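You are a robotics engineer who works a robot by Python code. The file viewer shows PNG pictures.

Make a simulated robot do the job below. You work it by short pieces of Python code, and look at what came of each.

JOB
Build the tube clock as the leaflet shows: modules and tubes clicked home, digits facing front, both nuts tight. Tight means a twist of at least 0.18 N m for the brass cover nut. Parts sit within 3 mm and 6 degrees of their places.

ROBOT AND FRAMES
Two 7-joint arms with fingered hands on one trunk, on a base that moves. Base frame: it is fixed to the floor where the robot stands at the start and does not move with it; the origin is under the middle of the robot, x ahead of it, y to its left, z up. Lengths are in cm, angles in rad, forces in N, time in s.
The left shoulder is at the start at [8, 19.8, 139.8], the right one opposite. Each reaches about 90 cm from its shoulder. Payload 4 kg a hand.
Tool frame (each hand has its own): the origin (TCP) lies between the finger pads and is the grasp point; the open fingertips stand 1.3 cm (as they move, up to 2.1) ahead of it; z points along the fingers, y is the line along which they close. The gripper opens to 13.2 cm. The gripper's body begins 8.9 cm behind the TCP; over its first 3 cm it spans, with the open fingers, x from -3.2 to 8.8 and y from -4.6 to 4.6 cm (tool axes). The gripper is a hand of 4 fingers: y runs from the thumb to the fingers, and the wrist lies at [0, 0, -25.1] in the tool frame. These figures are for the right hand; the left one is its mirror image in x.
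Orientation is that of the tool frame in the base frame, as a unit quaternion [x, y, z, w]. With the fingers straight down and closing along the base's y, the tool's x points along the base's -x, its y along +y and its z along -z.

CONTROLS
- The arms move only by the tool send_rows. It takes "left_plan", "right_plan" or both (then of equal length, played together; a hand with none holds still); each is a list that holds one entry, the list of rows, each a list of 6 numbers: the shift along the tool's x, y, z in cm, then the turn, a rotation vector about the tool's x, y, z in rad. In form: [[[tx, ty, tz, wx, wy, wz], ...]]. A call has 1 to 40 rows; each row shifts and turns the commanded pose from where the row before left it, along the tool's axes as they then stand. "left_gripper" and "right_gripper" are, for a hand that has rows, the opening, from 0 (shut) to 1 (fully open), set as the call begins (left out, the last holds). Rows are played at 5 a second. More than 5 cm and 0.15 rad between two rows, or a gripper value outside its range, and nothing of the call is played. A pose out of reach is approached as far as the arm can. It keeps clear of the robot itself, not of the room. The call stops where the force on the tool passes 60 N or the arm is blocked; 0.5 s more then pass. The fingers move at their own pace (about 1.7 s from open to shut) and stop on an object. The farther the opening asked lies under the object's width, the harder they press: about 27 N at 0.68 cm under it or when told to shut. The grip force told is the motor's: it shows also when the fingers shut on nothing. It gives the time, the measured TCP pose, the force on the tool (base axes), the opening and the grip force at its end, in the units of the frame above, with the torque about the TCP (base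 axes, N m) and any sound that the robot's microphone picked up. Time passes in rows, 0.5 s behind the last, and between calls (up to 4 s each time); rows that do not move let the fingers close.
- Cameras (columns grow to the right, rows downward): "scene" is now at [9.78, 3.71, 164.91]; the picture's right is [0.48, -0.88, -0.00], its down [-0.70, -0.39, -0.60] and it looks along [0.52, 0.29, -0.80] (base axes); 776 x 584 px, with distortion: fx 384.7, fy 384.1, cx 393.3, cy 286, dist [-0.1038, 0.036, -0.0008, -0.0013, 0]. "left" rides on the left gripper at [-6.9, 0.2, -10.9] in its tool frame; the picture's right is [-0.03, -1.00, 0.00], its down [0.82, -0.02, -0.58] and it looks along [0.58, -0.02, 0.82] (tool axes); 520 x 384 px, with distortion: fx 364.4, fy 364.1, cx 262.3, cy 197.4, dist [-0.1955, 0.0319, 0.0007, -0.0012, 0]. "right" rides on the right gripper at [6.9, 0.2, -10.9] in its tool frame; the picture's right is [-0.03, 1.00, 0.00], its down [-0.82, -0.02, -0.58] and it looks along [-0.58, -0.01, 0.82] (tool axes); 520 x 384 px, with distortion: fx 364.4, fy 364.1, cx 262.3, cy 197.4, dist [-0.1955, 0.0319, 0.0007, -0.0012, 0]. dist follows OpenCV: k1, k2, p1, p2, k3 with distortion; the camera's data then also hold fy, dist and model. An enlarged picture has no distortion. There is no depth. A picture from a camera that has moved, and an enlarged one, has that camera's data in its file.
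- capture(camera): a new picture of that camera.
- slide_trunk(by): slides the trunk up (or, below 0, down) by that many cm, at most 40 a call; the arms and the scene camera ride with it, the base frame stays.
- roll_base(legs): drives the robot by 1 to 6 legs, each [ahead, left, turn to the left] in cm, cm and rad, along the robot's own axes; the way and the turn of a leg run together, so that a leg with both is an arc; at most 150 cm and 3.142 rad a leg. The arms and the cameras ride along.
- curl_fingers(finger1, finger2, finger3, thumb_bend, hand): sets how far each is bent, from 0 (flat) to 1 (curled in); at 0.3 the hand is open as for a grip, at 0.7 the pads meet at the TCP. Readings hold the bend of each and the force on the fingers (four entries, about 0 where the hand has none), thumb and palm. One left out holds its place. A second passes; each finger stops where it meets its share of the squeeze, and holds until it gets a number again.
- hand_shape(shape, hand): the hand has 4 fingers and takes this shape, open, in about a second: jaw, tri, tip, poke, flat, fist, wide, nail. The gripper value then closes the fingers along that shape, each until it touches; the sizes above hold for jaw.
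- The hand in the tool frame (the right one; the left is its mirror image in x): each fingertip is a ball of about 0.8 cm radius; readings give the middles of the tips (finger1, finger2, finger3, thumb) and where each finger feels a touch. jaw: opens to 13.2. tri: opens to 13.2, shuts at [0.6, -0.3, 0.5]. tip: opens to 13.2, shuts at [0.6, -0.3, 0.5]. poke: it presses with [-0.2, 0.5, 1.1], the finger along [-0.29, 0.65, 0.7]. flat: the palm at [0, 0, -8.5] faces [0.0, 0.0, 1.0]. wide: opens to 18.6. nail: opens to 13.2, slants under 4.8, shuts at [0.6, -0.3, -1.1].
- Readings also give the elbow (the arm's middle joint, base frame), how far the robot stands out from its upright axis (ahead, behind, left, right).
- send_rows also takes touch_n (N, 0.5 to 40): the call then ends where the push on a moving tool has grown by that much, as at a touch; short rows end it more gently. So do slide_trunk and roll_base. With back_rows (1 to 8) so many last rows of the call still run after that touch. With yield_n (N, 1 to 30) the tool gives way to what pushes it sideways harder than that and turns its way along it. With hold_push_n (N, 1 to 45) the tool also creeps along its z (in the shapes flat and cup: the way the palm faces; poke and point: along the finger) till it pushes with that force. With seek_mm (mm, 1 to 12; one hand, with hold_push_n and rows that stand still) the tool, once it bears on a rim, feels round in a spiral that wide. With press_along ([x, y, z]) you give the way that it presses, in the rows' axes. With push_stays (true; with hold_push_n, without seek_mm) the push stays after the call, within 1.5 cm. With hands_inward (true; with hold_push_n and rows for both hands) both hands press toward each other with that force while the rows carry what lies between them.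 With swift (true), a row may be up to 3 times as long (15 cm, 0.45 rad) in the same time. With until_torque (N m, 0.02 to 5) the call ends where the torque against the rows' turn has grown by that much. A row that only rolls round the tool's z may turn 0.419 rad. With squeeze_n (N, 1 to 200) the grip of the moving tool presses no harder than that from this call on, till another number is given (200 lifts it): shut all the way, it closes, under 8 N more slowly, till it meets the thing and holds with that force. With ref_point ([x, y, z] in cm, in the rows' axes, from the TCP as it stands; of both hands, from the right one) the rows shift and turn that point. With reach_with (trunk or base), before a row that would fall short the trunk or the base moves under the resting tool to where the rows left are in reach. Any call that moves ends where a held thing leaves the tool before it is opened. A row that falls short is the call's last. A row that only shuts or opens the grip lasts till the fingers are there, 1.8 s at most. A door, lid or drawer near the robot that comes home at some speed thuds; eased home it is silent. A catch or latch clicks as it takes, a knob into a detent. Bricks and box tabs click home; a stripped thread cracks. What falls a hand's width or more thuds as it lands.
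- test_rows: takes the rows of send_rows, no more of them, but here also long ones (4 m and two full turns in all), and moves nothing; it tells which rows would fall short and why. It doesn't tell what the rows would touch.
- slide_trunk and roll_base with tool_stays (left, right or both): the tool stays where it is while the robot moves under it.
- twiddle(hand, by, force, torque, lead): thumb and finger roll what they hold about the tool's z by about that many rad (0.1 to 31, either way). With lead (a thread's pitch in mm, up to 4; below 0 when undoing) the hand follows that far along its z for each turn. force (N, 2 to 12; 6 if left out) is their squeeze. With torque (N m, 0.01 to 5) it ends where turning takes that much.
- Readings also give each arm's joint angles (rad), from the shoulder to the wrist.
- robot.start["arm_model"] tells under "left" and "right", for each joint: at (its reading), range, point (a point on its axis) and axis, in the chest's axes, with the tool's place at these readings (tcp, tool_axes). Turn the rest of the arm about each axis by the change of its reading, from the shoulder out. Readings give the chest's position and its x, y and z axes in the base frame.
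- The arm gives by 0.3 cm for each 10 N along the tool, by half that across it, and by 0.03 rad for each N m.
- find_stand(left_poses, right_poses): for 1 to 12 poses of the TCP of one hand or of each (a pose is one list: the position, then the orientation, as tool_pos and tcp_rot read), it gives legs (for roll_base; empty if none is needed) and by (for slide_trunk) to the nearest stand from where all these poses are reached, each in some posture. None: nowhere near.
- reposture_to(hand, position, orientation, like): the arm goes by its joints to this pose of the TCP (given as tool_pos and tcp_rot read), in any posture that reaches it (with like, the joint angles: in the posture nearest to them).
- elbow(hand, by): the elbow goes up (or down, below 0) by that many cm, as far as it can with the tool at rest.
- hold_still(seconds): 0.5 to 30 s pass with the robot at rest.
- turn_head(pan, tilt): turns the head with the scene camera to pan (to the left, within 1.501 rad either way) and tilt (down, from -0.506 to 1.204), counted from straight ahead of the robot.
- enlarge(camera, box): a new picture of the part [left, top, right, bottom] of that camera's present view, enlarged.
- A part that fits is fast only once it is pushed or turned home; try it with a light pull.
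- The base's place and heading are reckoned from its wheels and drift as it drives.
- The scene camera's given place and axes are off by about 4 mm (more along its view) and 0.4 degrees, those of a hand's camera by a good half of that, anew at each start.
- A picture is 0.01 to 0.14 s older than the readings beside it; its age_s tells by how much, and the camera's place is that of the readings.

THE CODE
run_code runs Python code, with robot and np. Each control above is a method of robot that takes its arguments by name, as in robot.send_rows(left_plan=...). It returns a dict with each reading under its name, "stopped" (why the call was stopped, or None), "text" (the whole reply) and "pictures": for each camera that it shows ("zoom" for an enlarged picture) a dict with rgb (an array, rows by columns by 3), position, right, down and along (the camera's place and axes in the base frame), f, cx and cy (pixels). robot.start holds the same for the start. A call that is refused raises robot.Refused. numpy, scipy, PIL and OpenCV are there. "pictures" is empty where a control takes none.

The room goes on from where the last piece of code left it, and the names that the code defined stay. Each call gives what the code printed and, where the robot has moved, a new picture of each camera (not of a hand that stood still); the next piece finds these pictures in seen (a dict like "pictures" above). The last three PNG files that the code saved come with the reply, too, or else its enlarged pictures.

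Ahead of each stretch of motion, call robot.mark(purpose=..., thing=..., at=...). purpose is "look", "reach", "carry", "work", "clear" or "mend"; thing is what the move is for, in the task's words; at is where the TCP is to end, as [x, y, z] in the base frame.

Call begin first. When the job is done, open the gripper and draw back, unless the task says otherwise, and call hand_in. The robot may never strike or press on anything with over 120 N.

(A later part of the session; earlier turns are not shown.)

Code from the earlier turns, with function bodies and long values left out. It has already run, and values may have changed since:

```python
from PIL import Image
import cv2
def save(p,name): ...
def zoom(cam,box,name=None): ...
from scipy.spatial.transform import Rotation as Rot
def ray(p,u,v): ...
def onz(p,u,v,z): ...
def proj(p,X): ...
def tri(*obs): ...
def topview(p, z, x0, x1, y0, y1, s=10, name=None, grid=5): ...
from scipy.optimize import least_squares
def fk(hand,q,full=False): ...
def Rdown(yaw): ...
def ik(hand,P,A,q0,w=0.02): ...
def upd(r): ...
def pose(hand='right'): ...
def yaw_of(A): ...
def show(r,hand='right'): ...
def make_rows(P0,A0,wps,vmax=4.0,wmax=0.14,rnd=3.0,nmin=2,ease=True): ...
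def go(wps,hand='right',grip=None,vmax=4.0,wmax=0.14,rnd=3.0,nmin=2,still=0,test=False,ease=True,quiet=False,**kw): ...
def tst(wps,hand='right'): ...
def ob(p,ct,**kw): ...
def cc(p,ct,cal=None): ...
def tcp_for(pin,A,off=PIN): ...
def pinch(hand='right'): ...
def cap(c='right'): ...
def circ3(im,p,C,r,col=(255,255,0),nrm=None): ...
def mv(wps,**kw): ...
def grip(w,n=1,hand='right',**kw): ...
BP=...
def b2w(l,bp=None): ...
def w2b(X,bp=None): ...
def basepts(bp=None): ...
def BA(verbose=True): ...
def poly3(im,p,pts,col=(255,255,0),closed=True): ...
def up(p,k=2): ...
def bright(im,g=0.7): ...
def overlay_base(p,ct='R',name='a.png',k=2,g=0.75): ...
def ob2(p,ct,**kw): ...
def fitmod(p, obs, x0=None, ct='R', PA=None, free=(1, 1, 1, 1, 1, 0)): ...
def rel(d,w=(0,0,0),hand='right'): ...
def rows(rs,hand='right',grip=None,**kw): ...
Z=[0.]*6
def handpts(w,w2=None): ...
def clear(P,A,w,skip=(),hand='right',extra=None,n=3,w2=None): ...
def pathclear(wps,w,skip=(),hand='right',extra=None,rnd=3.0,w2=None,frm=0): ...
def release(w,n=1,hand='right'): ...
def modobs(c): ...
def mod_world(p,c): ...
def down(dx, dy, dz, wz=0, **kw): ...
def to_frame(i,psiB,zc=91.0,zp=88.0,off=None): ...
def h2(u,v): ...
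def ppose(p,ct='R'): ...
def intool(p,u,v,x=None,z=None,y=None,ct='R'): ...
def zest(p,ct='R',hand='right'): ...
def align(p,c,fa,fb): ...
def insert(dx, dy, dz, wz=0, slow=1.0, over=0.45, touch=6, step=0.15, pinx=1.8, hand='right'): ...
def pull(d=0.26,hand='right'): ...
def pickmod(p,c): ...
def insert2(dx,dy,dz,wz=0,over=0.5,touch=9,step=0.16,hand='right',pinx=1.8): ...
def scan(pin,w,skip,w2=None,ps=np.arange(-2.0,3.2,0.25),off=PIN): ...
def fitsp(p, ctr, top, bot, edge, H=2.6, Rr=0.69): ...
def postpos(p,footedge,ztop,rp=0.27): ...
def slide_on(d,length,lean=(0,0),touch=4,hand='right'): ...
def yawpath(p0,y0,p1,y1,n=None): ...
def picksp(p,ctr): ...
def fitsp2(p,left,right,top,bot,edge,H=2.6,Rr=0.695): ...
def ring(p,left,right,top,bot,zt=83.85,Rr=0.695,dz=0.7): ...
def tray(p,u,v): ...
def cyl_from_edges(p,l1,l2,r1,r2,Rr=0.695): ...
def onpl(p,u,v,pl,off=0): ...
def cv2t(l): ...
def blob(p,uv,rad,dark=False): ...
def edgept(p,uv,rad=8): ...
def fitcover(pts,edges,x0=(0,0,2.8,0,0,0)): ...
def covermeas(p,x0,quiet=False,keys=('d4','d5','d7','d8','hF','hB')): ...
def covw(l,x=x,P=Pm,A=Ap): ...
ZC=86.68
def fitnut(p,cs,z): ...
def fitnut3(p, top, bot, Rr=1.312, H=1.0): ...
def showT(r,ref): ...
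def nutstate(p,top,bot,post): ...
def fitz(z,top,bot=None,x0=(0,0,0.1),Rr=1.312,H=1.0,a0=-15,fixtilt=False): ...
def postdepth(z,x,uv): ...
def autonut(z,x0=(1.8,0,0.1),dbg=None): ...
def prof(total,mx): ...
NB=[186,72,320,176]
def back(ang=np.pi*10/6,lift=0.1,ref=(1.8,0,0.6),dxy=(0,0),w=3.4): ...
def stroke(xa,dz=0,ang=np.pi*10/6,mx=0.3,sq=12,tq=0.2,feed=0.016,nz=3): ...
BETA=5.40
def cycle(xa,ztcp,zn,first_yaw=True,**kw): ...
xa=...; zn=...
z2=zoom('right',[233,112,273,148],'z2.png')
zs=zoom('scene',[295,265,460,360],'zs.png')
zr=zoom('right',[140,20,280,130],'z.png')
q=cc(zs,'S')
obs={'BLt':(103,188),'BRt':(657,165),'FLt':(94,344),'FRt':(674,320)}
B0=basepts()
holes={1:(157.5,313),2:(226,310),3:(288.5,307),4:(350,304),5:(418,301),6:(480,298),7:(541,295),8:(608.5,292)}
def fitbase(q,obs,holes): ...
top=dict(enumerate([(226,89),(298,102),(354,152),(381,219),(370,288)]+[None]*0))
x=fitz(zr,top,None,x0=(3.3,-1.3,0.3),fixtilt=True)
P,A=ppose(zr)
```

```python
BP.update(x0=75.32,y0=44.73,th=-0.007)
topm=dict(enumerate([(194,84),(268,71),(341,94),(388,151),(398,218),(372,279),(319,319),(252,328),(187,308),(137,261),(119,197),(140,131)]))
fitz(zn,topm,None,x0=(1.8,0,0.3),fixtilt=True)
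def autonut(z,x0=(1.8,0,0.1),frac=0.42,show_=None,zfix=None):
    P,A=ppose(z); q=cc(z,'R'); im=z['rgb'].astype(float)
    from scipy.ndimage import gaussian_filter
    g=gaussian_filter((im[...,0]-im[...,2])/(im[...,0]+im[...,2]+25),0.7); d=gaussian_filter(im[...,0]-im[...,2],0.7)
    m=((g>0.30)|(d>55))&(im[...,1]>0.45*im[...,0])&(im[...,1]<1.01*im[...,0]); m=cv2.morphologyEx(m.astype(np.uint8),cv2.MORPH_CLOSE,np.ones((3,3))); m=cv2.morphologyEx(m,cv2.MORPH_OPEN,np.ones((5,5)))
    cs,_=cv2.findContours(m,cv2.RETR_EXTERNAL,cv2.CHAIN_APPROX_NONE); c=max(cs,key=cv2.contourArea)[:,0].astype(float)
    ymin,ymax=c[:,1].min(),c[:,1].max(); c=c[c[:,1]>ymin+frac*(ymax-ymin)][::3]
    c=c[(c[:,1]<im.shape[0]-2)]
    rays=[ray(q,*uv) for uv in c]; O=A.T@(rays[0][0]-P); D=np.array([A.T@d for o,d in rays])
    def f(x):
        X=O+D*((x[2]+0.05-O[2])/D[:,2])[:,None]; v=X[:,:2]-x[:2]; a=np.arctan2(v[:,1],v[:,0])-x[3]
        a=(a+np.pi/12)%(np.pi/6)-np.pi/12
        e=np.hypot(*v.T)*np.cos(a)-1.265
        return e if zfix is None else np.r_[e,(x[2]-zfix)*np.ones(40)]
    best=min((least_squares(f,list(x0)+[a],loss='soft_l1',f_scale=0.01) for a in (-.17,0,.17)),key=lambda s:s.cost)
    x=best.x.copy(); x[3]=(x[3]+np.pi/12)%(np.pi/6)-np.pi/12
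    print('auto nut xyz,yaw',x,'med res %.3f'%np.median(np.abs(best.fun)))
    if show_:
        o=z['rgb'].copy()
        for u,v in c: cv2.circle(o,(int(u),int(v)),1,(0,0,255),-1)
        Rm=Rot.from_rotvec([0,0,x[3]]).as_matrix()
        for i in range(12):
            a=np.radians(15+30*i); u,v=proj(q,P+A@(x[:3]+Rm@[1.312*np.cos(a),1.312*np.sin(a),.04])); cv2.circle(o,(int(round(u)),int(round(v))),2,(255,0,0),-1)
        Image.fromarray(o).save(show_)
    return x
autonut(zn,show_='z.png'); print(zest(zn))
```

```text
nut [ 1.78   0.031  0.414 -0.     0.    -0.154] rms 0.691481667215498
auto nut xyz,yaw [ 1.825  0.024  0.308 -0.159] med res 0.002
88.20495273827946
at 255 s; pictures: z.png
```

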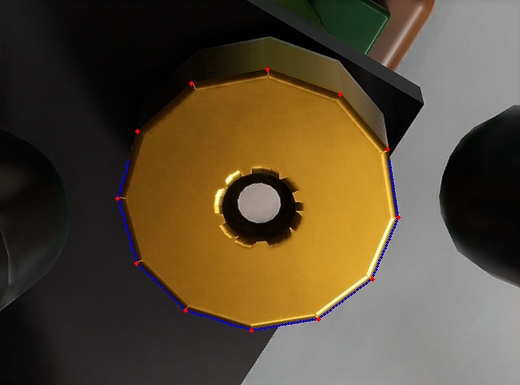

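```python
P,A=pose(); N=P+A@np.array([3.39,-1.45,0.0]); y0=yaw_of(A); print(N)
beta=4.577; psi=y0+beta
tgt=tcp_for([N[0],N[1],87.55],psi,off=np.array([1.81,0.02,0.5])); print(tgt)
robot.mark(purpose='mend',thing='right brass nut',at=[float(v) for v in tgt])
r=rows([[-0.25,0.15,-0.3,0,0,0],[-0.1,0,-0.7,0,0,0],[0,0,-0.6,0,0,0]])
P,A=pose()
wps=[]
for f in np.linspace(0,1,9)[1:]:
    ps=y0+beta*f; pin=N[:2]+(1-min(1,f*3))*(pinch()[:2]-N[:2])
    wps.append((tcp_for([pin[0],pin[1],89.3],ps,off=np.array([1.81,0.02,0.5])),ps))
wps.append((tgt+[0,0,0.05],psi))
rs,_=make_rows(P,A,[(p,Rdown(a)) for p,a in wps],vmax=0.8,wmax=0.36,rnd=0.3)
print(len(rs),np.round(rs[-5:],2))
t=robot.test_rows(right_plan=[rs])['text']; print(t[:100])
if t.startswith('every row'):
    r=rows(rs,grip=3.8,swift=True)
    zn=zoom('right',NB,'z.png'); xa=autonut(zn,show_='z0.png'); print(zest(zn),zest(zn)-xa[2])
```

```text
[81.606 31.11  88.232]
[80.034 30.212 88.05 ]
t 255.9 stop: None | P [84.96 29.34 89.65] yaw -0.902 z [ 0.  0. -1.] | F [0.5, -0.1, -0.2] T [0.02, -0.03, 0.0] w 0.02 g 11.8 ff [0.1, 0.1, 0.1, 0.1, 0.1, 0.0]
   tips [[1.79, 0.45, 0.41], [-1.82, 0.48, 0.6], [-1.76, -0.5, 0.61], [1.82, -0.49, 0.41]] q [0.065, 0.424, 0.325, 1.096, 2.279, 2.334, 1.691] chest [23.01, 43.46, 135.41]
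   >> ["right joints allow a turn about the tool's z of: [1.222, -4.887]"]
17 [[ 0.1   0.59  0.    0.    0.   -0.35]
 [ 0.06  0.6   0.05  0.    0.   -0.35]
 [-0.03  0.11  0.72  0.    0.   -0.05]
 [ 0.    0.    0.62  0.    0.    0.  ]
 [ 0.    0.    0.31  0.    0.    0.  ]]
every row is in reach
right fingertips at the last pose, as now bent (base frame): [[81.7, 30.7, 87.
t 259.7 stop: None | P [80.08 30.12 88.2 ] yaw -2.611 z [-0.001 -0.002 -1.   ] | F [0.2, 0.3, -0.4] T [-0.02, 0.02, -0.02] w 3.8 g 0.1 ff [0.0, 0.0, 0.0, 0.1, 0.0, 0.0]
   tips [[1.82, 2.7, 0.5], [-1.79, 2.73, 0.68], [-1.78, -2.68, 0.59], [1.84, -2.79, 0.47]] q [0.037, -0.009, 0.993, 0.742, 2.402, 2.138, -2.731] chest [22.98, 43.48, 135.41]
   >> ["right joints allow a turn about the tool's z of: [5.934, -0.349]"]
auto nut xyz,yaw [ 1.735 -0.109  0.338  0.075] med res 0.003
88.28798302890856 87.94968693896303
at 260 s; pictures: scene, right, z.png, z0.png
```

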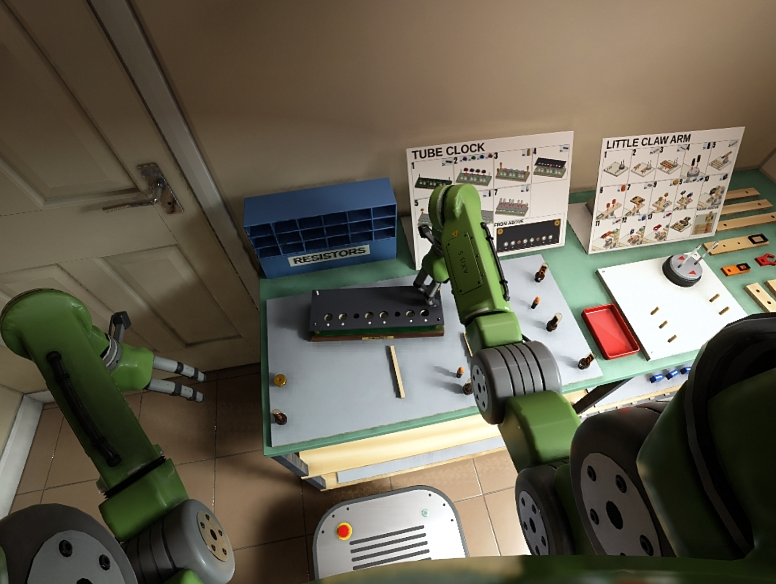

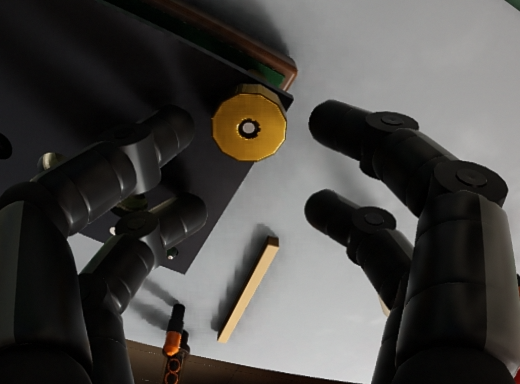

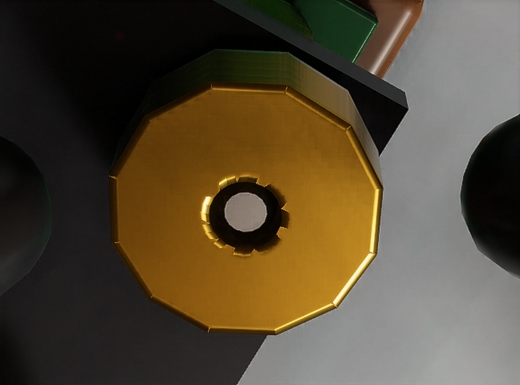

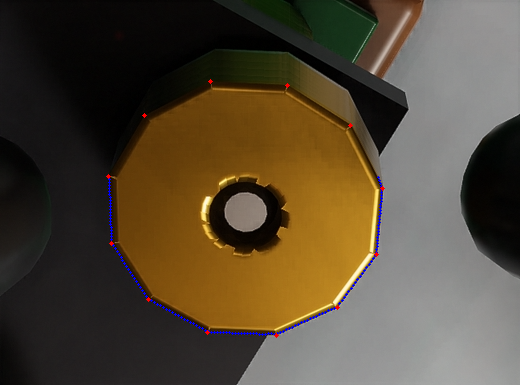

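```python
robot.mark(purpose='work',thing='right brass nut',at=[80.1,30.2,88.03])
r=rows([[-0.10,-0.11,0.25,0,0,0]]+[Z]*6,grip=0,squeeze_n=14)
print(r.get('right_mean force')); showT(r,[1.8,0,.5])
z=zoom('right',NB,'z.png'); xb=autonut(z,frac=0.65,show_='z.png')
```

```text
t 261.6 stop: None | P [79.87 30.14 87.92] yaw -2.611 z [-0.001 -0.002 -1.   ] | F [0.2, -0.5, -0.5] T [0.0, 0.0, 0.03] w 1.45 g 13.9 ff [12.0, 0.0, 0.0, 0.0, 10.7, 0.0]
   tips [[1.87, 1.65, 0.48], [-1.81, 0.56, 0.41], [-1.81, -0.54, 0.43], [1.84, -1.87, 0.51]] q [0.037, -0.014, 0.99, 0.745, 2.405, 2.133, -2.726] chest [22.98, 43.45, 135.41]
   >> ['right_touch: [[1.89, 1.21, 0.49], -, -, [2.01, -1.31, 0.45]]', "right joints allow a turn about the tool's z of: [5.934, -0.349]"]
[0.15, -0.46, 0.35]
   F tool [-0.104  0.473 -0.349] torque about nut (z up) 0.039 nut axis [81.422 31.049]
auto nut xyz,yaw [ 1.824 -0.088  0.146  0.075] med res 0.005
at 262 s; pictures: scene, right, z.png
```

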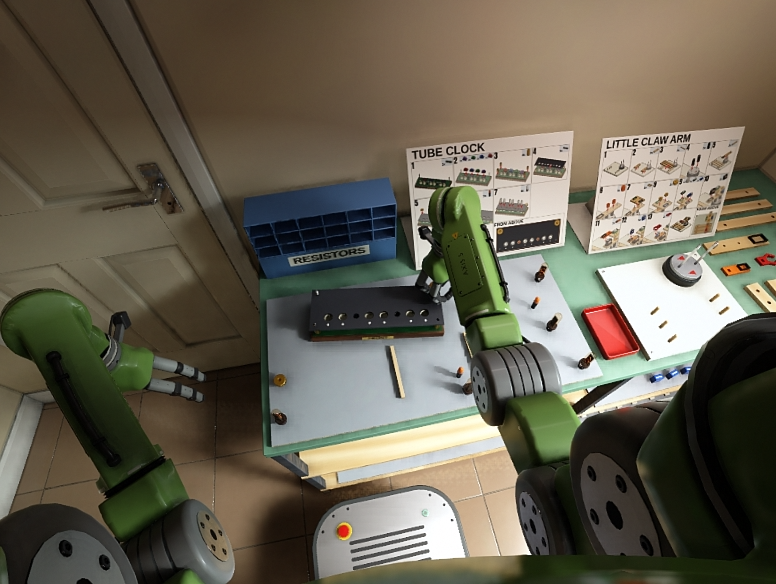

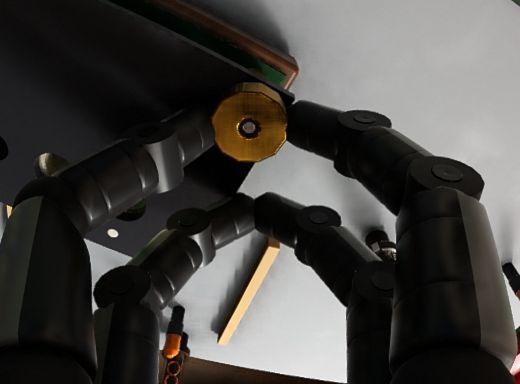

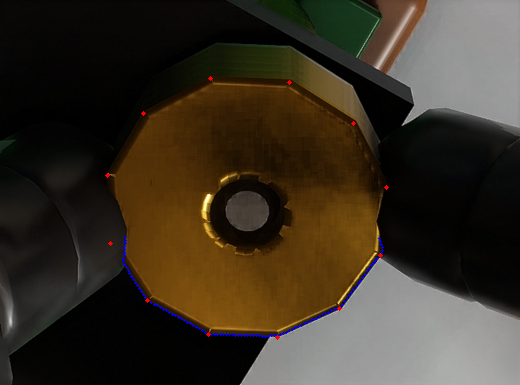

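```python
def turn(ref,ang=np.pi*10/6,mx=0.22,tq=0.2,feed=0.014,**kw):
    a=prof(ang,mx)
    rs=[[0,0,float(x*feed),0,0,float(x)] for x in a]
    r=rows(rs,ref_point=list(ref),swift=bool(mx>0.15),until_torque=tq,**kw); showT(r,ref)
    z=zoom('right',NB,'z0.png'); xb=autonut(z,frac=0.65,show_='z0.png'); return r,z,xb
robot.mark(purpose='work',thing='right brass nut',at=[81.4,29.2,87.95])
r,z,xb=turn((1.80,-0.08,0.5),ang=5.35)
```

```text
t 265.7 stop: stopped in row 15 (right hand): the held thing left the tool; the commanded pose is now the measured one | P [82.47 33.43 88.31] yaw 0.999 z [-0.001  0.002 -1.   ] | F [1.7, 4.5, -0.5] T [0.01, 0.0, 0.06] w 0.0 g 14.4 ff [0.1, 0.0, 0.1, 0.0, 5.9, 0.0]
   tips [[1.77, 0.61, 0.53], [-1.81, 0.64, 0.7], [-1.8, -0.58, 0.64], [1.84, -0.48, 0.54]] q [-0.021, 0.255, 0.557, 0.984, 2.334, 2.251, -0.072] chest [22.95, 43.51, 135.41]
   >> ['right_touch: [-, -, -, [2.17, -0.85, 0.46]]', "right joints allow a turn about the tool's z of: [3.142, -3.142]", 'stopped in row 15 (right hand): the held thing left the tool; the commanded pose is now the measured one']
   F tool [-4.704  1.005  0.506] torque about nut (z up) 0.074 nut axis [81.563 31.874]
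auto nut xyz,yaw [ 3.709 -0.116 -6.196 -0.148] med res 0.037
at 266 s; pictures: scene, right, z0.png
```

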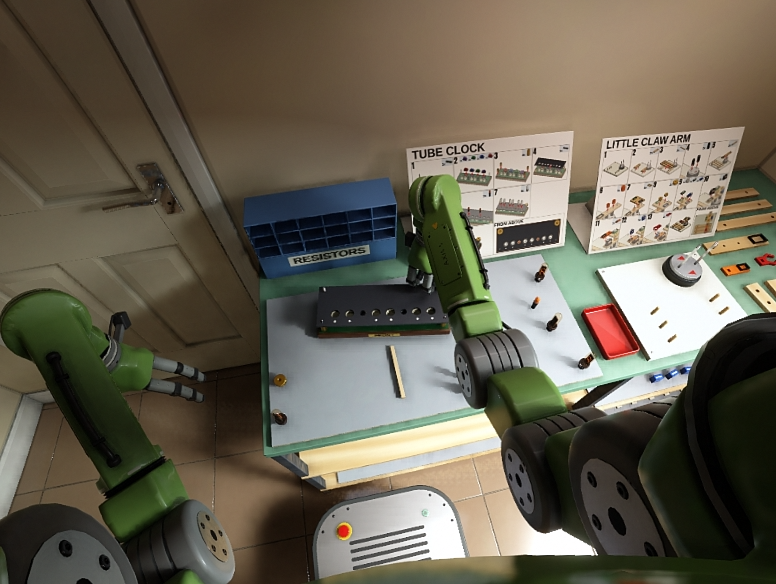

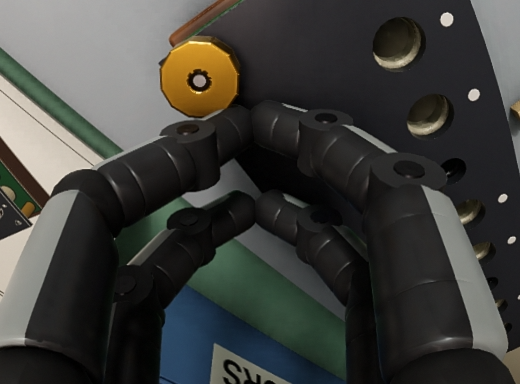

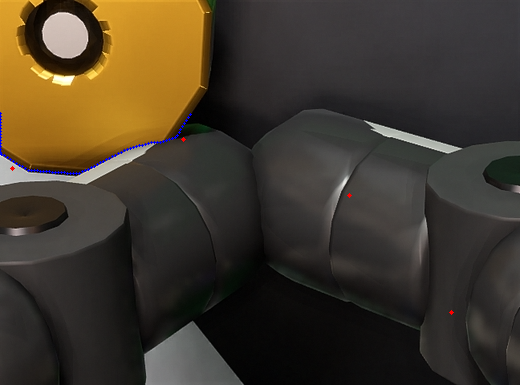

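```python
s=cap('scene')
zs=zoom('scene',[300,265,465,360],'zs.png')
uv=proj(cc(s,'S'),[81.6,56,87.3]); zp=zoom('scene',[uv[0]-16,uv[1]-12,uv[0]+16,uv[1]+12],'zp.png')
zr=zoom('right',[140,20,280,130],'z.png')
```

```text
at 266 s; pictures: zs.png, zp.png, z.png
```

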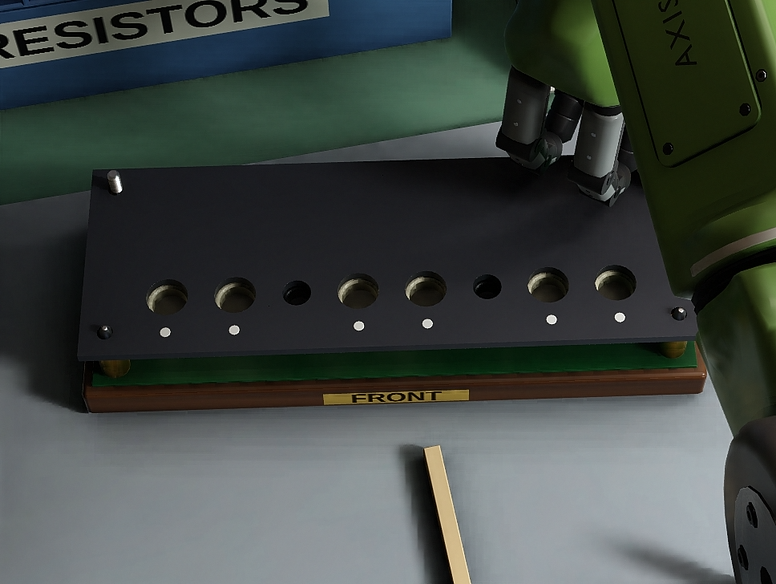

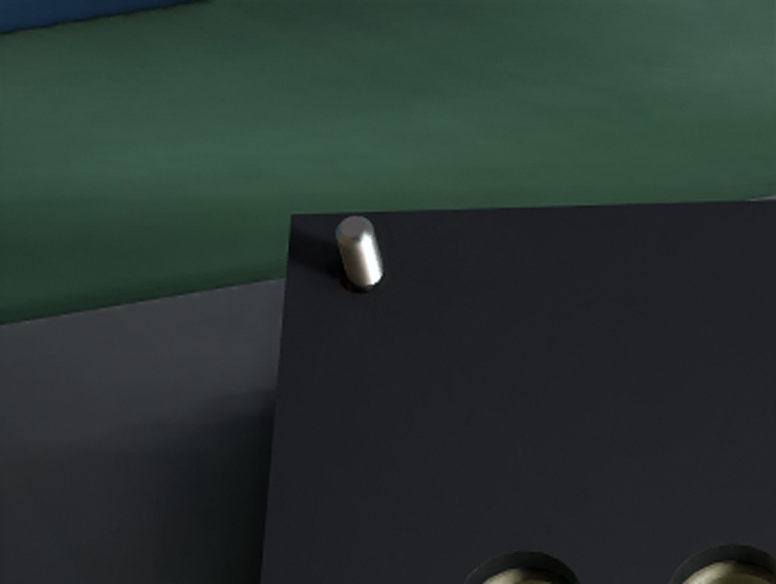

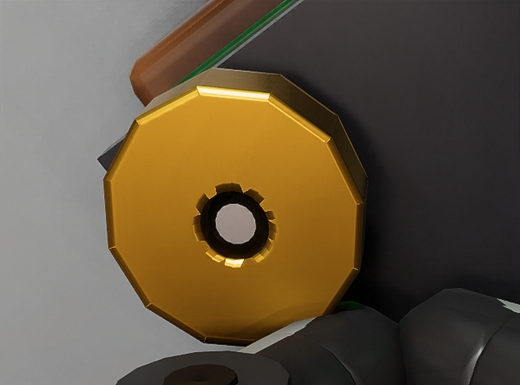

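```python
q=cc(zp,'S'); Xb=onz(q,362,276,ZC)
o,d=ray(q,353,228); s_=np.linalg.lstsq(np.c_[[0,0,1.],-d],o-Xb,rcond=None)[0]; print('protrusion',s_[0],Xb)
q=cc(zs,'S')
xb_=fitbase(q,{'BLt':(113,174),'FLt':(104,328),'FRt':(681,310)},{1:(166.5,296),2:(235,294),3:(296.5,293),4:(358,291),5:(425.5,288.5),6:(487,286.5),7:(548,285),8:(615,283)})
top={11:(135,119),0:(197,86),1:(271,92),2:(334,138),3:(364,204),4:(361,267),7:(205,343),8:(146,305),9:(108,247),10:(104,178)}
x=fitz(zr,top,{0:(212,69),1:(279,74),2:(338,114),3:(367,178)},x0=(3.3,-1.3,0.3),fixtilt=True); P,A=ppose(zr); print(P+A@x[:3],zest(zr)-x[2],postdepth(zr,x,(235,224)))
x1=fitz(zr,top,{0:(212,69),1:(279,74),2:(338,114),3:(367,178)},x0=(3.3,-1.3,0.3))
```

```text
protrusion 1.3454173718486846 [82.296 56.444 86.68 ]
[75.897 43.176 -0.023] [-0.3  1.  -0.2  1.  -1.5  1.9  0.5 -0.2  0.3 -0.2  0.3 -1.   0.1 -0.9  0.2 -0.3 -0.2 -0.1  0.  -0.4  0.7 -0.4]
nut [ 3.419 -1.602  0.433  0.    -0.     0.119] rms 1.1774581375832025
[82.    29.666 87.946] 87.91570574462082 0.07458480039818016
nut [ 3.418 -1.598  0.437  0.021 -0.003  0.123] rms 1.0766370360057096
at 266 s; pictures: none, as the robot has not moved
```

```python
topn=dict(enumerate([(212,85),(286,88),(348,127),(380,188),(376,254),(337,306),(276,334),(209,331),(150,298),(114,243),(110,177),(146,119)]))
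xn=fitz(zn,topn,{0:(217,50),1:(287,53),2:(346,91)},x0=(1.8,0,0.3),fixtilt=True); print(postdepth(zn,xn,(245,212)))
def nutray(z,x,uv,th):
    P,A=ppose(z); o,d=ray(cc(z,'R'),*uv); N=P+A@x[:3]; Rz=Rot.from_rotvec([0,0,-th]).as_matrix(); return Rz@(o-N),Rz@d
rs_=[nutray(zn,xn,(408,110),-0.007),nutray(zr,x,(97,158),-0.023)]
M=sum(np.eye(3)-np.outer(d,d) for o,d in rs_); b=sum((np.eye(3)-np.outer(d,d))@o for o,d in rs_); X=np.linalg.solve(M,b); print('corner rel nut top',X,[np.linalg.norm(np.cross(X-o,d)) for o,d in rs_])
q=cc(zp,'S'); print(onz(q,291,214,ZC)-Xb)
im=bright(zn['rgb'],0.55); Image.fromarray(im).resize((1040,770),Image.BICUBIC).save('a.png')
im=bright(zr['rgb'],0.55); Image.fromarray(im).resize((1040,770),Image.BICUBIC).save('b.png')
```

```text
nut [ 1.653 -0.111  0.51  -0.     0.     0.072] rms 0.7325745934081546
0.13232776831195817
corner rel nut top [ 1.247 -1.158 -1.452] [np.float64(0.006495670625137403), np.float64(0.006495670625137201)]
[1.262 1.19  0.   ]
at 266 s; pictures: a.png, b.png
```

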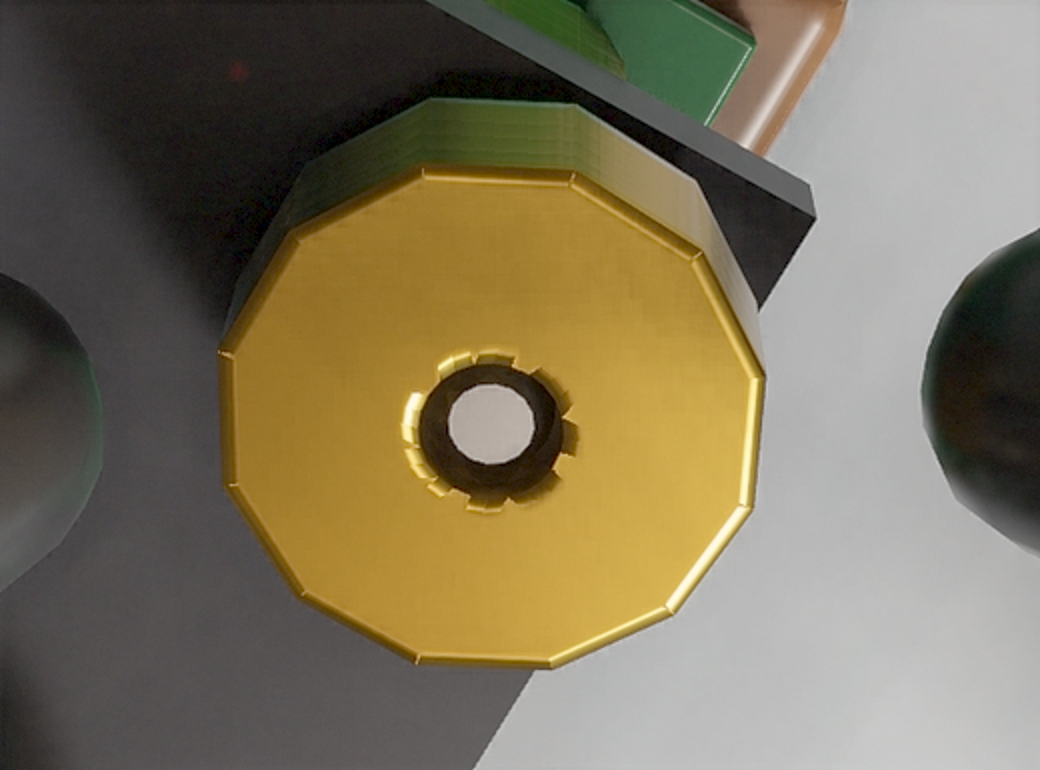

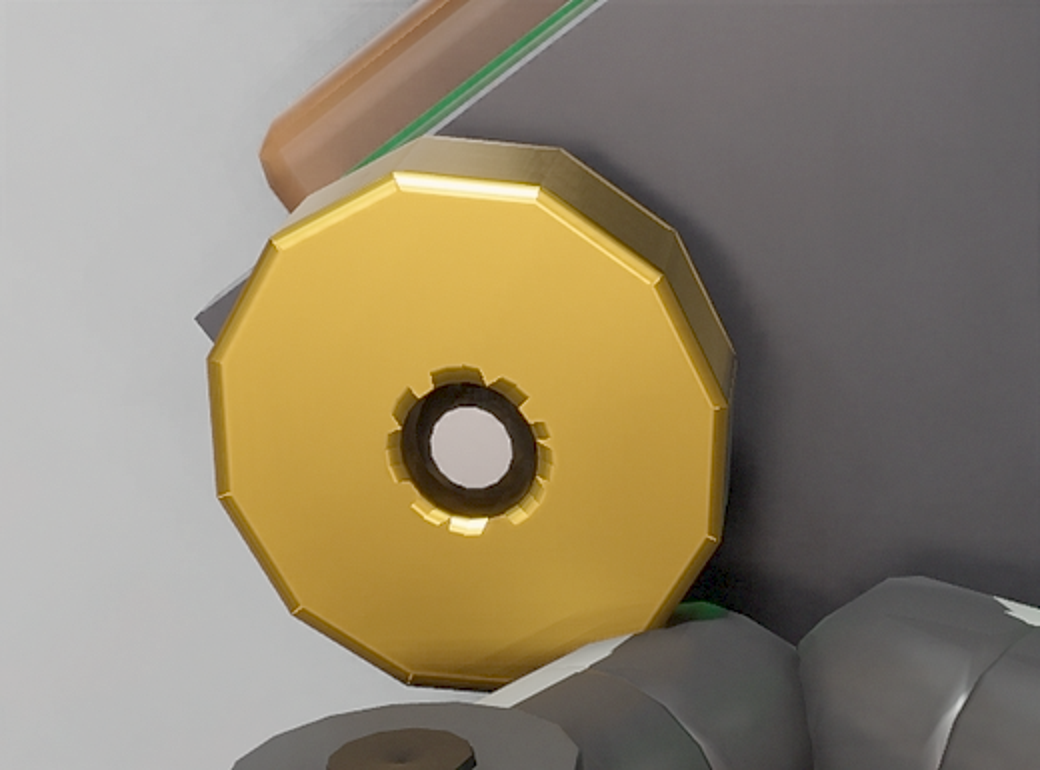

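```python
BP.update(x0=75.90,y0=43.18,th=-0.023)
P,A=pose(); N=P+A@np.array([3.42,-1.60,0.0]); y0=yaw_of(A); print(N)
beta=2.55; psi=y0+beta; OFFN=np.array([1.81,0.02,0.5])
tgt=tcp_for([N[0],N[1],87.65],psi,off=OFFN); print(tgt)
robot.mark(purpose='mend',thing='right brass nut',at=[float(v) for v in tgt])
r=rows([[-0.25,0.15,-0.3,0,0,0],[-0.1,0,-0.6,0,0,0],[0,0,-0.5,0,0,0]])
P,A=pose(); wps=[]
for f in np.linspace(0,1,7)[1:]:
    ps=y0+beta*f; pin=N[:2]+(1-min(1,f*2))*(pinch()[:2]-N[:2])
    wps.append((tcp_for([pin[0],pin[1],89.2],ps,off=OFFN),ps))
wps.append((tgt,psi))
rs,_=make_rows(P,A,[(p,Rdown(a)) for p,a in wps],vmax=0.8,wmax=0.3,rnd=0.3)
t=robot.test_rows(right_plan=[rs])['text']; print(t[:100])
if t.startswith('every row'):
    r=rows(rs,grip=3.8,swift=True)
    zn=zoom('right',NB,'z.png'); xa=autonut(zn,show_='z0.png'); print(zest(zn),zest(zn)-xa[2])
```

```text
[81.964 29.688 88.304]
[80.294 28.99  88.15 ]
t 266.7 stop: None | P [82.43 33.73 89.56] yaw 1.003 z [-0.002 -0.001 -1.   ] | F [-0.5, -0.2, 0.8] T [0.01, 0.0, 0.0] w 0.0 g 13.9 ff [0.0, 0.1, 0.1, 0.0, 0.0, 0.0]
   tips [[1.87, 0.37, 0.35], [-1.83, 0.53, 0.55], [-1.8, -0.47, 0.49], [1.72, -0.57, 0.39]] q [-0.028, 0.246, 0.595, 0.984, 2.297, 2.307, -0.103] chest [23.0, 43.51, 135.41]
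   >> ["right joints allow a turn about the tool's z of: [3.142, -2.967]"]
every row is in reach
right fingertips at the last pose, as now bent (base frame): [[82.1, 29.2, 87.
t 269.5 stop: None | P [80.19 28.73 88.16] yaw -2.733 z [-0.003  0.004 -1.   ] | F [0.5, -0.9, -0.1] T [-0.02, -0.01, 0.0] w 3.77 g 0.0 ff [0.1, 0.1, 0.0, 0.0, 0.0, 0.0]
   tips [[1.79, 2.67, 0.55], [-1.81, 2.7, 0.52], [-1.81, -2.73, 0.45], [1.76, -2.63, 0.52]] q [0.07, 0.005, 0.976, 0.744, 2.403, 2.14, -2.642] chest [22.98, 43.48, 135.41]
   >> ["right joints allow a turn about the tool's z of: [5.76, -0.349]"]
auto nut xyz,yaw [ 1.698 -0.164  0.368  0.053] med res 0.003
88.21243048757033 87.84477484801536
at 270 s; pictures: scene, right, z.png, z0.png
```

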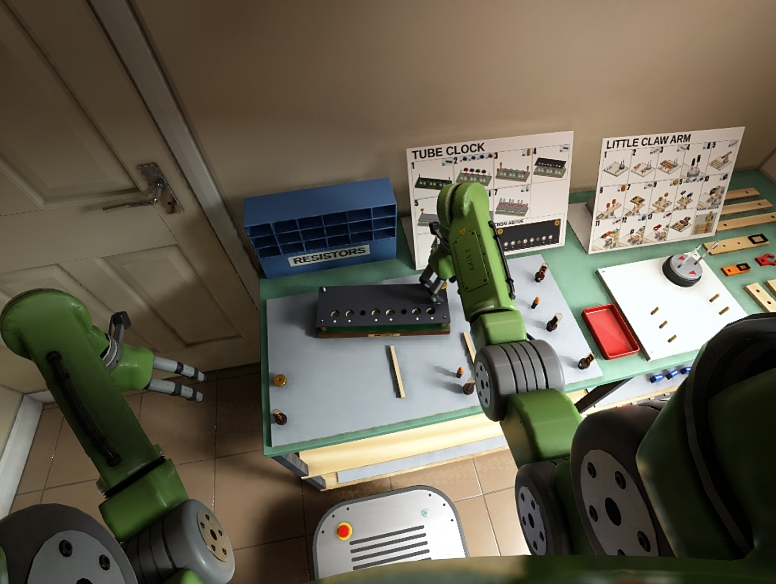

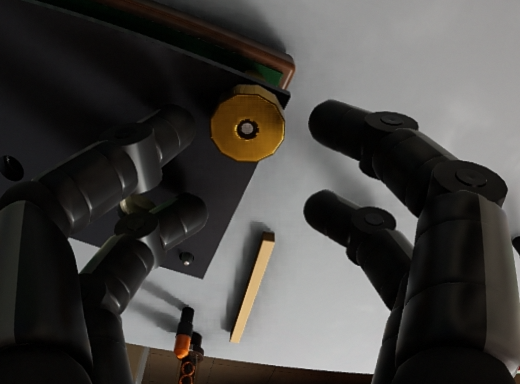

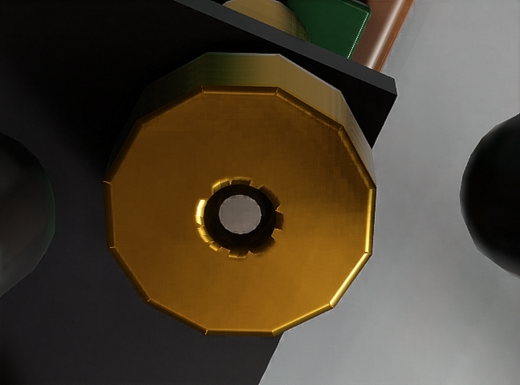

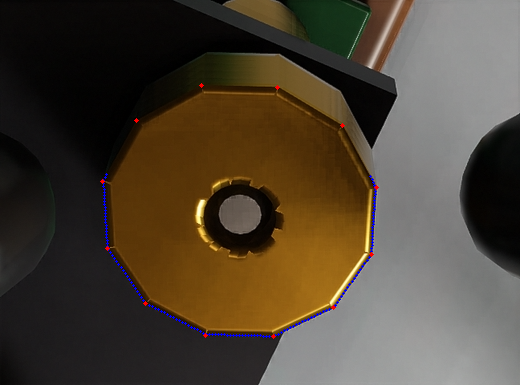

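```python
robot.mark(purpose='work',thing='right brass nut',at=[80.2,28.9,87.95])
r=rows([[-0.08,-0.19,0.25,0,0,0.02]]+[Z]*6,grip=0,squeeze_n=24,ref_point=[1.8,0,.5])
showT(r,[1.8,0,.5])
z=zoom('right',NB,'z.png'); xb=autonut(z,frac=0.68,show_='z.png')
ref=(float(xb[0]+0.02),float(np.clip(xb[1]-0.02,-.1,.1)),0.5); print(ref)
if abs(ref[0]-1.8)<0.12:
    r,z,xb=turn(ref,ang=1.5,mx=0.148,tq=0.16)
```

```text
t 271.4 stop: None | P [80.13 29.01 87.79] yaw -2.751 z [-0.004 -0.003 -1.   ] | F [0.4, 0.2, 0.2] T [0.02, 0.01, 0.0] w 1.54 g 22.0 ff [1.4, 0.0, 0.0, 0.1, 0.7, 0.0]
   tips [[1.8, 2.0, 0.49], [-1.75, 0.62, 0.38], [-1.75, -0.72, 0.48], [1.77, -1.98, 0.47]] q [0.065, 0.005, 0.967, 0.747, 2.405, 2.135, -2.616] chest [22.96, 43.49, 135.41]
   >> ['right_touch: [[1.78, 1.31, 0.66], -, -, [1.79, -1.23, 0.54]]', "right joints allow a turn about the tool's z of: [5.76, -0.524]"]
   F tool [ 0.291  0.208 -0.541] torque about nut (z up) 0.004 nut axis [81.793 29.694]
auto nut xyz,yaw [1.732 0.04  0.06  0.033] med res 0.003
(1.752058104685941, 0.01989823143468222, 0.5)
t 273.1 stop: stopped in row 7 (right hand): the torque grew by the amount asked; the commanded pose is now the measured one | P [80.02 30.09 87.92] yaw 2.925 z [-0.006  0.003 -1.   ] | F [-0.2, 0.0, 0.2] T [-0.01, 0.03, 0.04] w 1.53 g 23.9 ff [21.5, 0.0, 0.0, 0.0, 20.3, 0.0]
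   tips [[1.8, 1.66, 0.43], [-1.81, 0.39, 0.43], [-1.79, -0.52, 0.43], [1.8, -1.61, 0.38]] q [0.042, 0.033, 0.885, 0.827, 2.382, 2.178, -2.012] chest [22.94, 43.46, 135.41]
   >> ['right_touch: [[1.83, 1.25, 0.4], -, -, [1.76, -1.15, 0.41]]', "right joints allow a turn about the tool's z of: [5.061, -1.047]", 'stopped in row 7 (right hand): the torque grew by the amount asked; the commanded pose is now the measured one']
   F tool [-0.197  0.043 -0.199] torque about nut (z up) 0.041 nut axis [81.724 29.696]
auto nut xyz,yaw [1.681 0.015 0.131 0.085] med res 0.008
at 273 s; pictures: scene, right, z.png, z0.png
```

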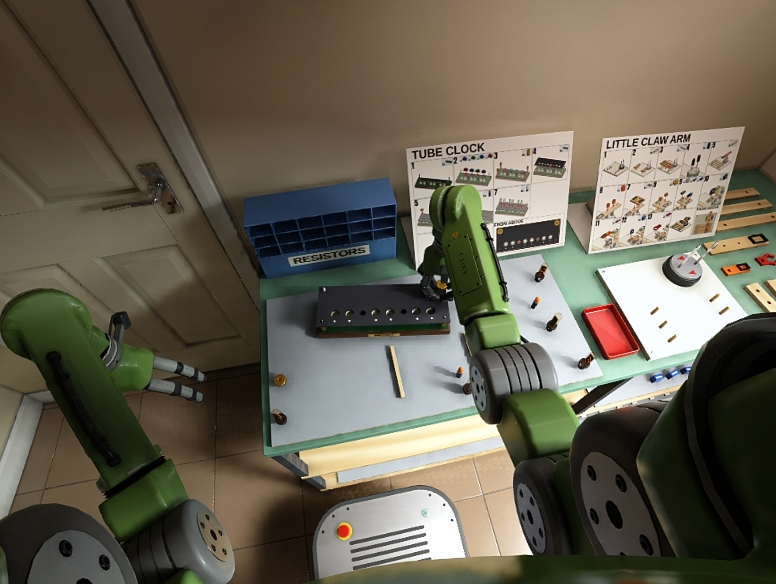

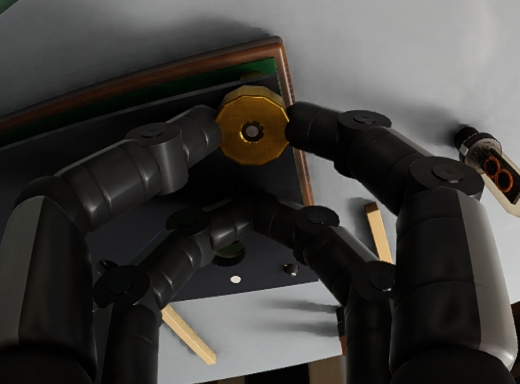

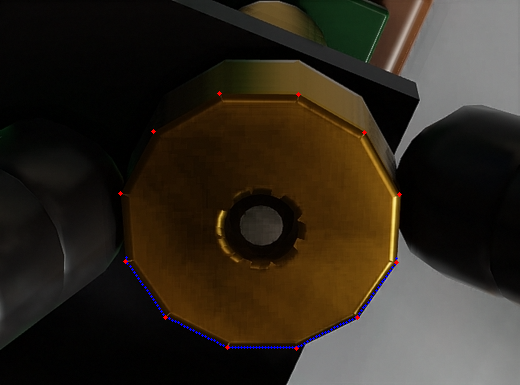

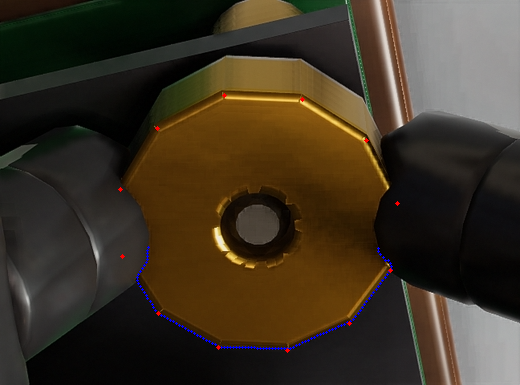

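```python
robot.mark(purpose='work',thing='right brass nut',at=[82.0,31.4,87.9])
r,z,xb=turn((1.76,0.0,0.5),ang=1.5,mx=0.148,tq=0.24)
```

```text
t 274.9 stop: stopped in row 5 (right hand): the torque grew by the amount asked; the commanded pose is now the measured one | P [80.69 30.53 87.85] yaw 2.511 z [-0.001 -0.002 -1.   ] | F [2.9, -5.4, 0.6] T [-0.04, 0.04, -0.02] w 1.47 g 23.4 ff [20.2, 0.1, 0.0, 0.0, 17.7, 0.0]
   tips [[1.75, 1.58, 0.38], [-1.76, 0.15, 0.3], [-1.75, -0.39, 0.24], [1.89, -1.39, 0.37]] q [0.03, 0.072, 0.819, 0.871, 2.368, 2.194, -1.597] chest [22.99, 43.53, 135.34]
   >> ['right_touch: [[1.7, 1.16, 0.42], -, -, [1.81, -1.24, 0.31]]', "right joints allow a turn about the tool's z of: [4.712, -1.571]", 'stopped in row 5 (right hand): the torque grew by the amount asked; the commanded pose is now the measured one']
   F tool [ 5.526  2.655 -0.592] torque about nut (z up) 0.027 nut axis [82.112 29.492]
auto nut xyz,yaw [ 1.365 -0.043  0.028 -0.217] med res 0.003
at 275 s; pictures: scene, right, z0.png
```

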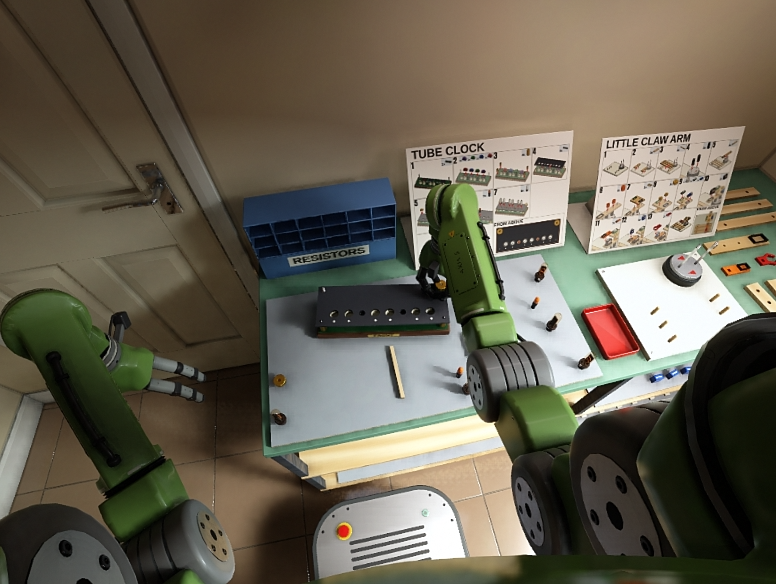

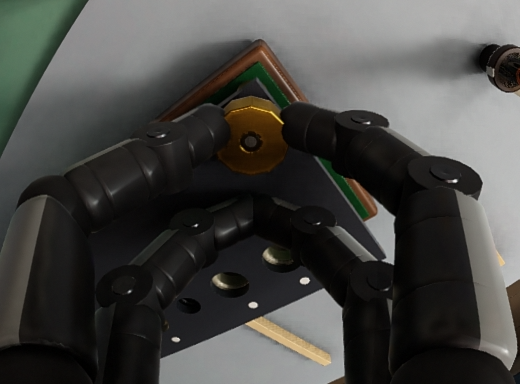

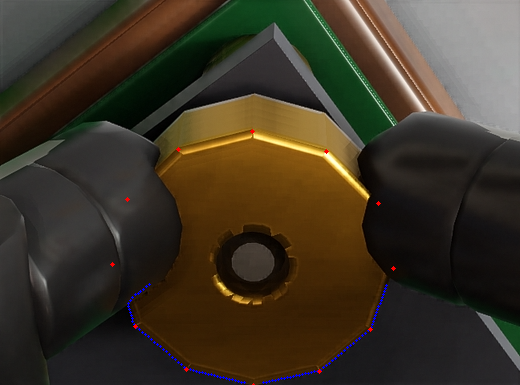

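```python
z3=zoom('right',[200,75,306,185],'z.png')
im=bright(z3['rgb'],0.6); Image.fromarray(im).resize((im.shape[1]*2,im.shape[0]*2),Image.BICUBIC).save('a.png'); print(im.shape)
s=cap('scene'); uv=proj(cc(s,'S'),[81.7,29.7,87.0]); zq=zoom('scene',[uv[0]-24,uv[1]-16,uv[0]+24,uv[1]+20],'zq.png')
Image.fromarray(bright(zq['rgb'],0.6)).save('zq.png')
```

```text
(385, 520, 3)
at 275 s; pictures: z.png, a.png, zq.png
```

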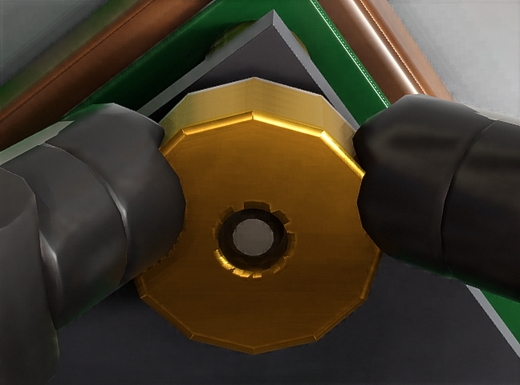

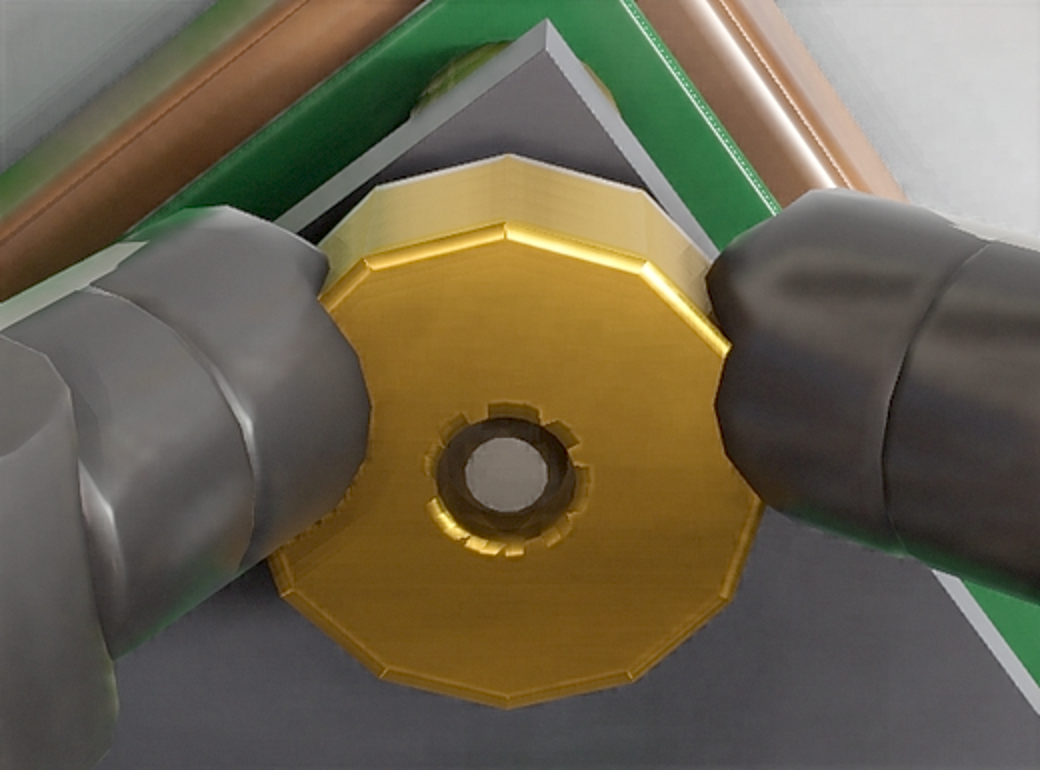

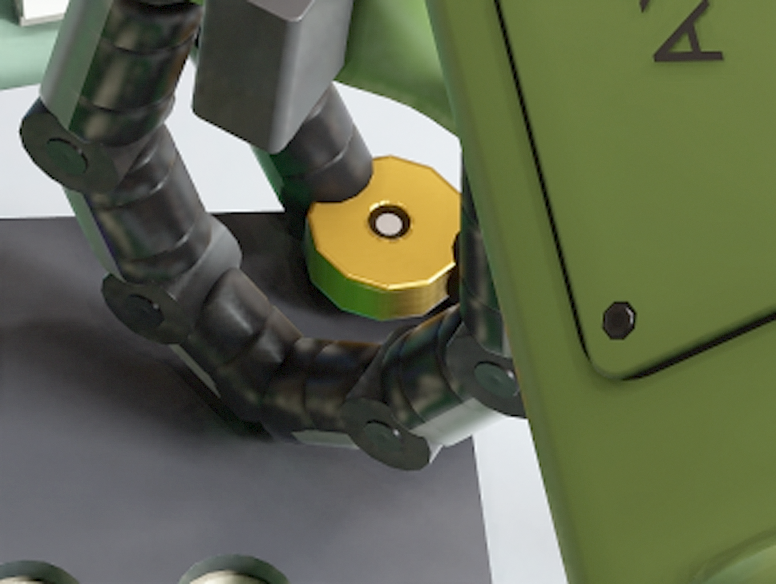

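```python
hh=lambda d:{k:h2(*v) for k,v in d.items()}
top=hh({0:(366,259),1:(505,224),2:(644,261),5:(728,601),6:(636,682),7:(509,708),8:(381,679),9:(283,597)}); bot=hh({0:(377,187),1:(509,156),2:(644,189)})
for H in (0.9,1.0,1.1):
    x3=fitz(z3,top,bot,x0=(1.4,0,0.1),a0=-30,fixtilt=True,H=H)
x3=fitz(z3,top,bot,x0=(1.4,0,0.1),a0=-30,fixtilt=True); fitz(z3,top,bot,x0=(1.4,0,0.1),a0=-30)
print('depth',postdepth(z3,x3,h2(506,474)))
o,d=nutray(z3,x3,h2(547,51),-0.023); o2,d2=nutray(z3,x3,h2(547,19),-0.023)
for zz in (-1.0,-1.1,-1.2,-1.3,-1.4,-1.5): print(zz,(o+d*(zz-o[2])/d[2])[:2],(o2+d2*(zz-0.4-o2[2])/d2[2])[:2])
for nm,(o,d) in zip('ab',rs_):
    print(nm,[np.round((o+d*(zz-o[2])/d[2])[:2],2) for zz in (-1.0,-1.2,-1.45)])
# scene: nut top centre against the cover's back edge
q=cc(zq,'S'); E=[onz(q,u,v,ZC) for u,v in ((10,219),(240,214))]; print('back edge',E); 
for zt in (87.68,87.9,88.1): print(zt,onz(q,389,221,zt))
print('right edge',onz(q,475,440,ZC),onz(q,495,580,ZC))
```

```text
nut [ 1.415 -0.036 -0.039 -0.     0.     0.041] rms 1.2929265287683978
nut [ 1.376 -0.04   0.023  0.     0.     0.04 ] rms 0.6419738526214185
nut [ 1.336 -0.045  0.087  0.    -0.     0.04 ] rms 0.9612764075100564
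nut [ 1.376 -0.04   0.023  0.     0.     0.04 ] rms 0.6419738526214185
nut [ 1.376 -0.04   0.02   0.001  0.002  0.041] rms 0.6680246929128603
depth 0.1180755043341919
-1.0 [ 1.336 -1.234] [ 1.365 -1.25 ]
-1.1 [ 1.311 -1.215] [ 1.342 -1.231]
-1.2 [ 1.287 -1.195] [ 1.319 -1.213]
-1.3 [ 1.263 -1.175] [ 1.296 -1.194]
-1.4 [ 1.239 -1.156] [ 1.273 -1.175]
-1.5 [ 1.215 -1.136] [ 1.25  -1.156]
a [array([ 1.37, -1.05]), array([ 1.32, -1.1 ]), array([ 1.25, -1.16])]
b [array([ 1.07, -1.18]), array([ 1.15, -1.17]), array([ 1.24, -1.15])]
back edge [array([83.056, 35.538, 86.68 ]), array([82.94 , 31.826, 86.68 ])]
87.68 [81.993 29.632 87.68 ]
87.9 [81.844 29.673 87.9  ]
88.1 [81.71  29.711 88.1  ]
right edge [78.449 28.623 86.68 ] [75.898 28.659 86.68 ]
at 275 s; pictures: none, as the robot has not moved
```

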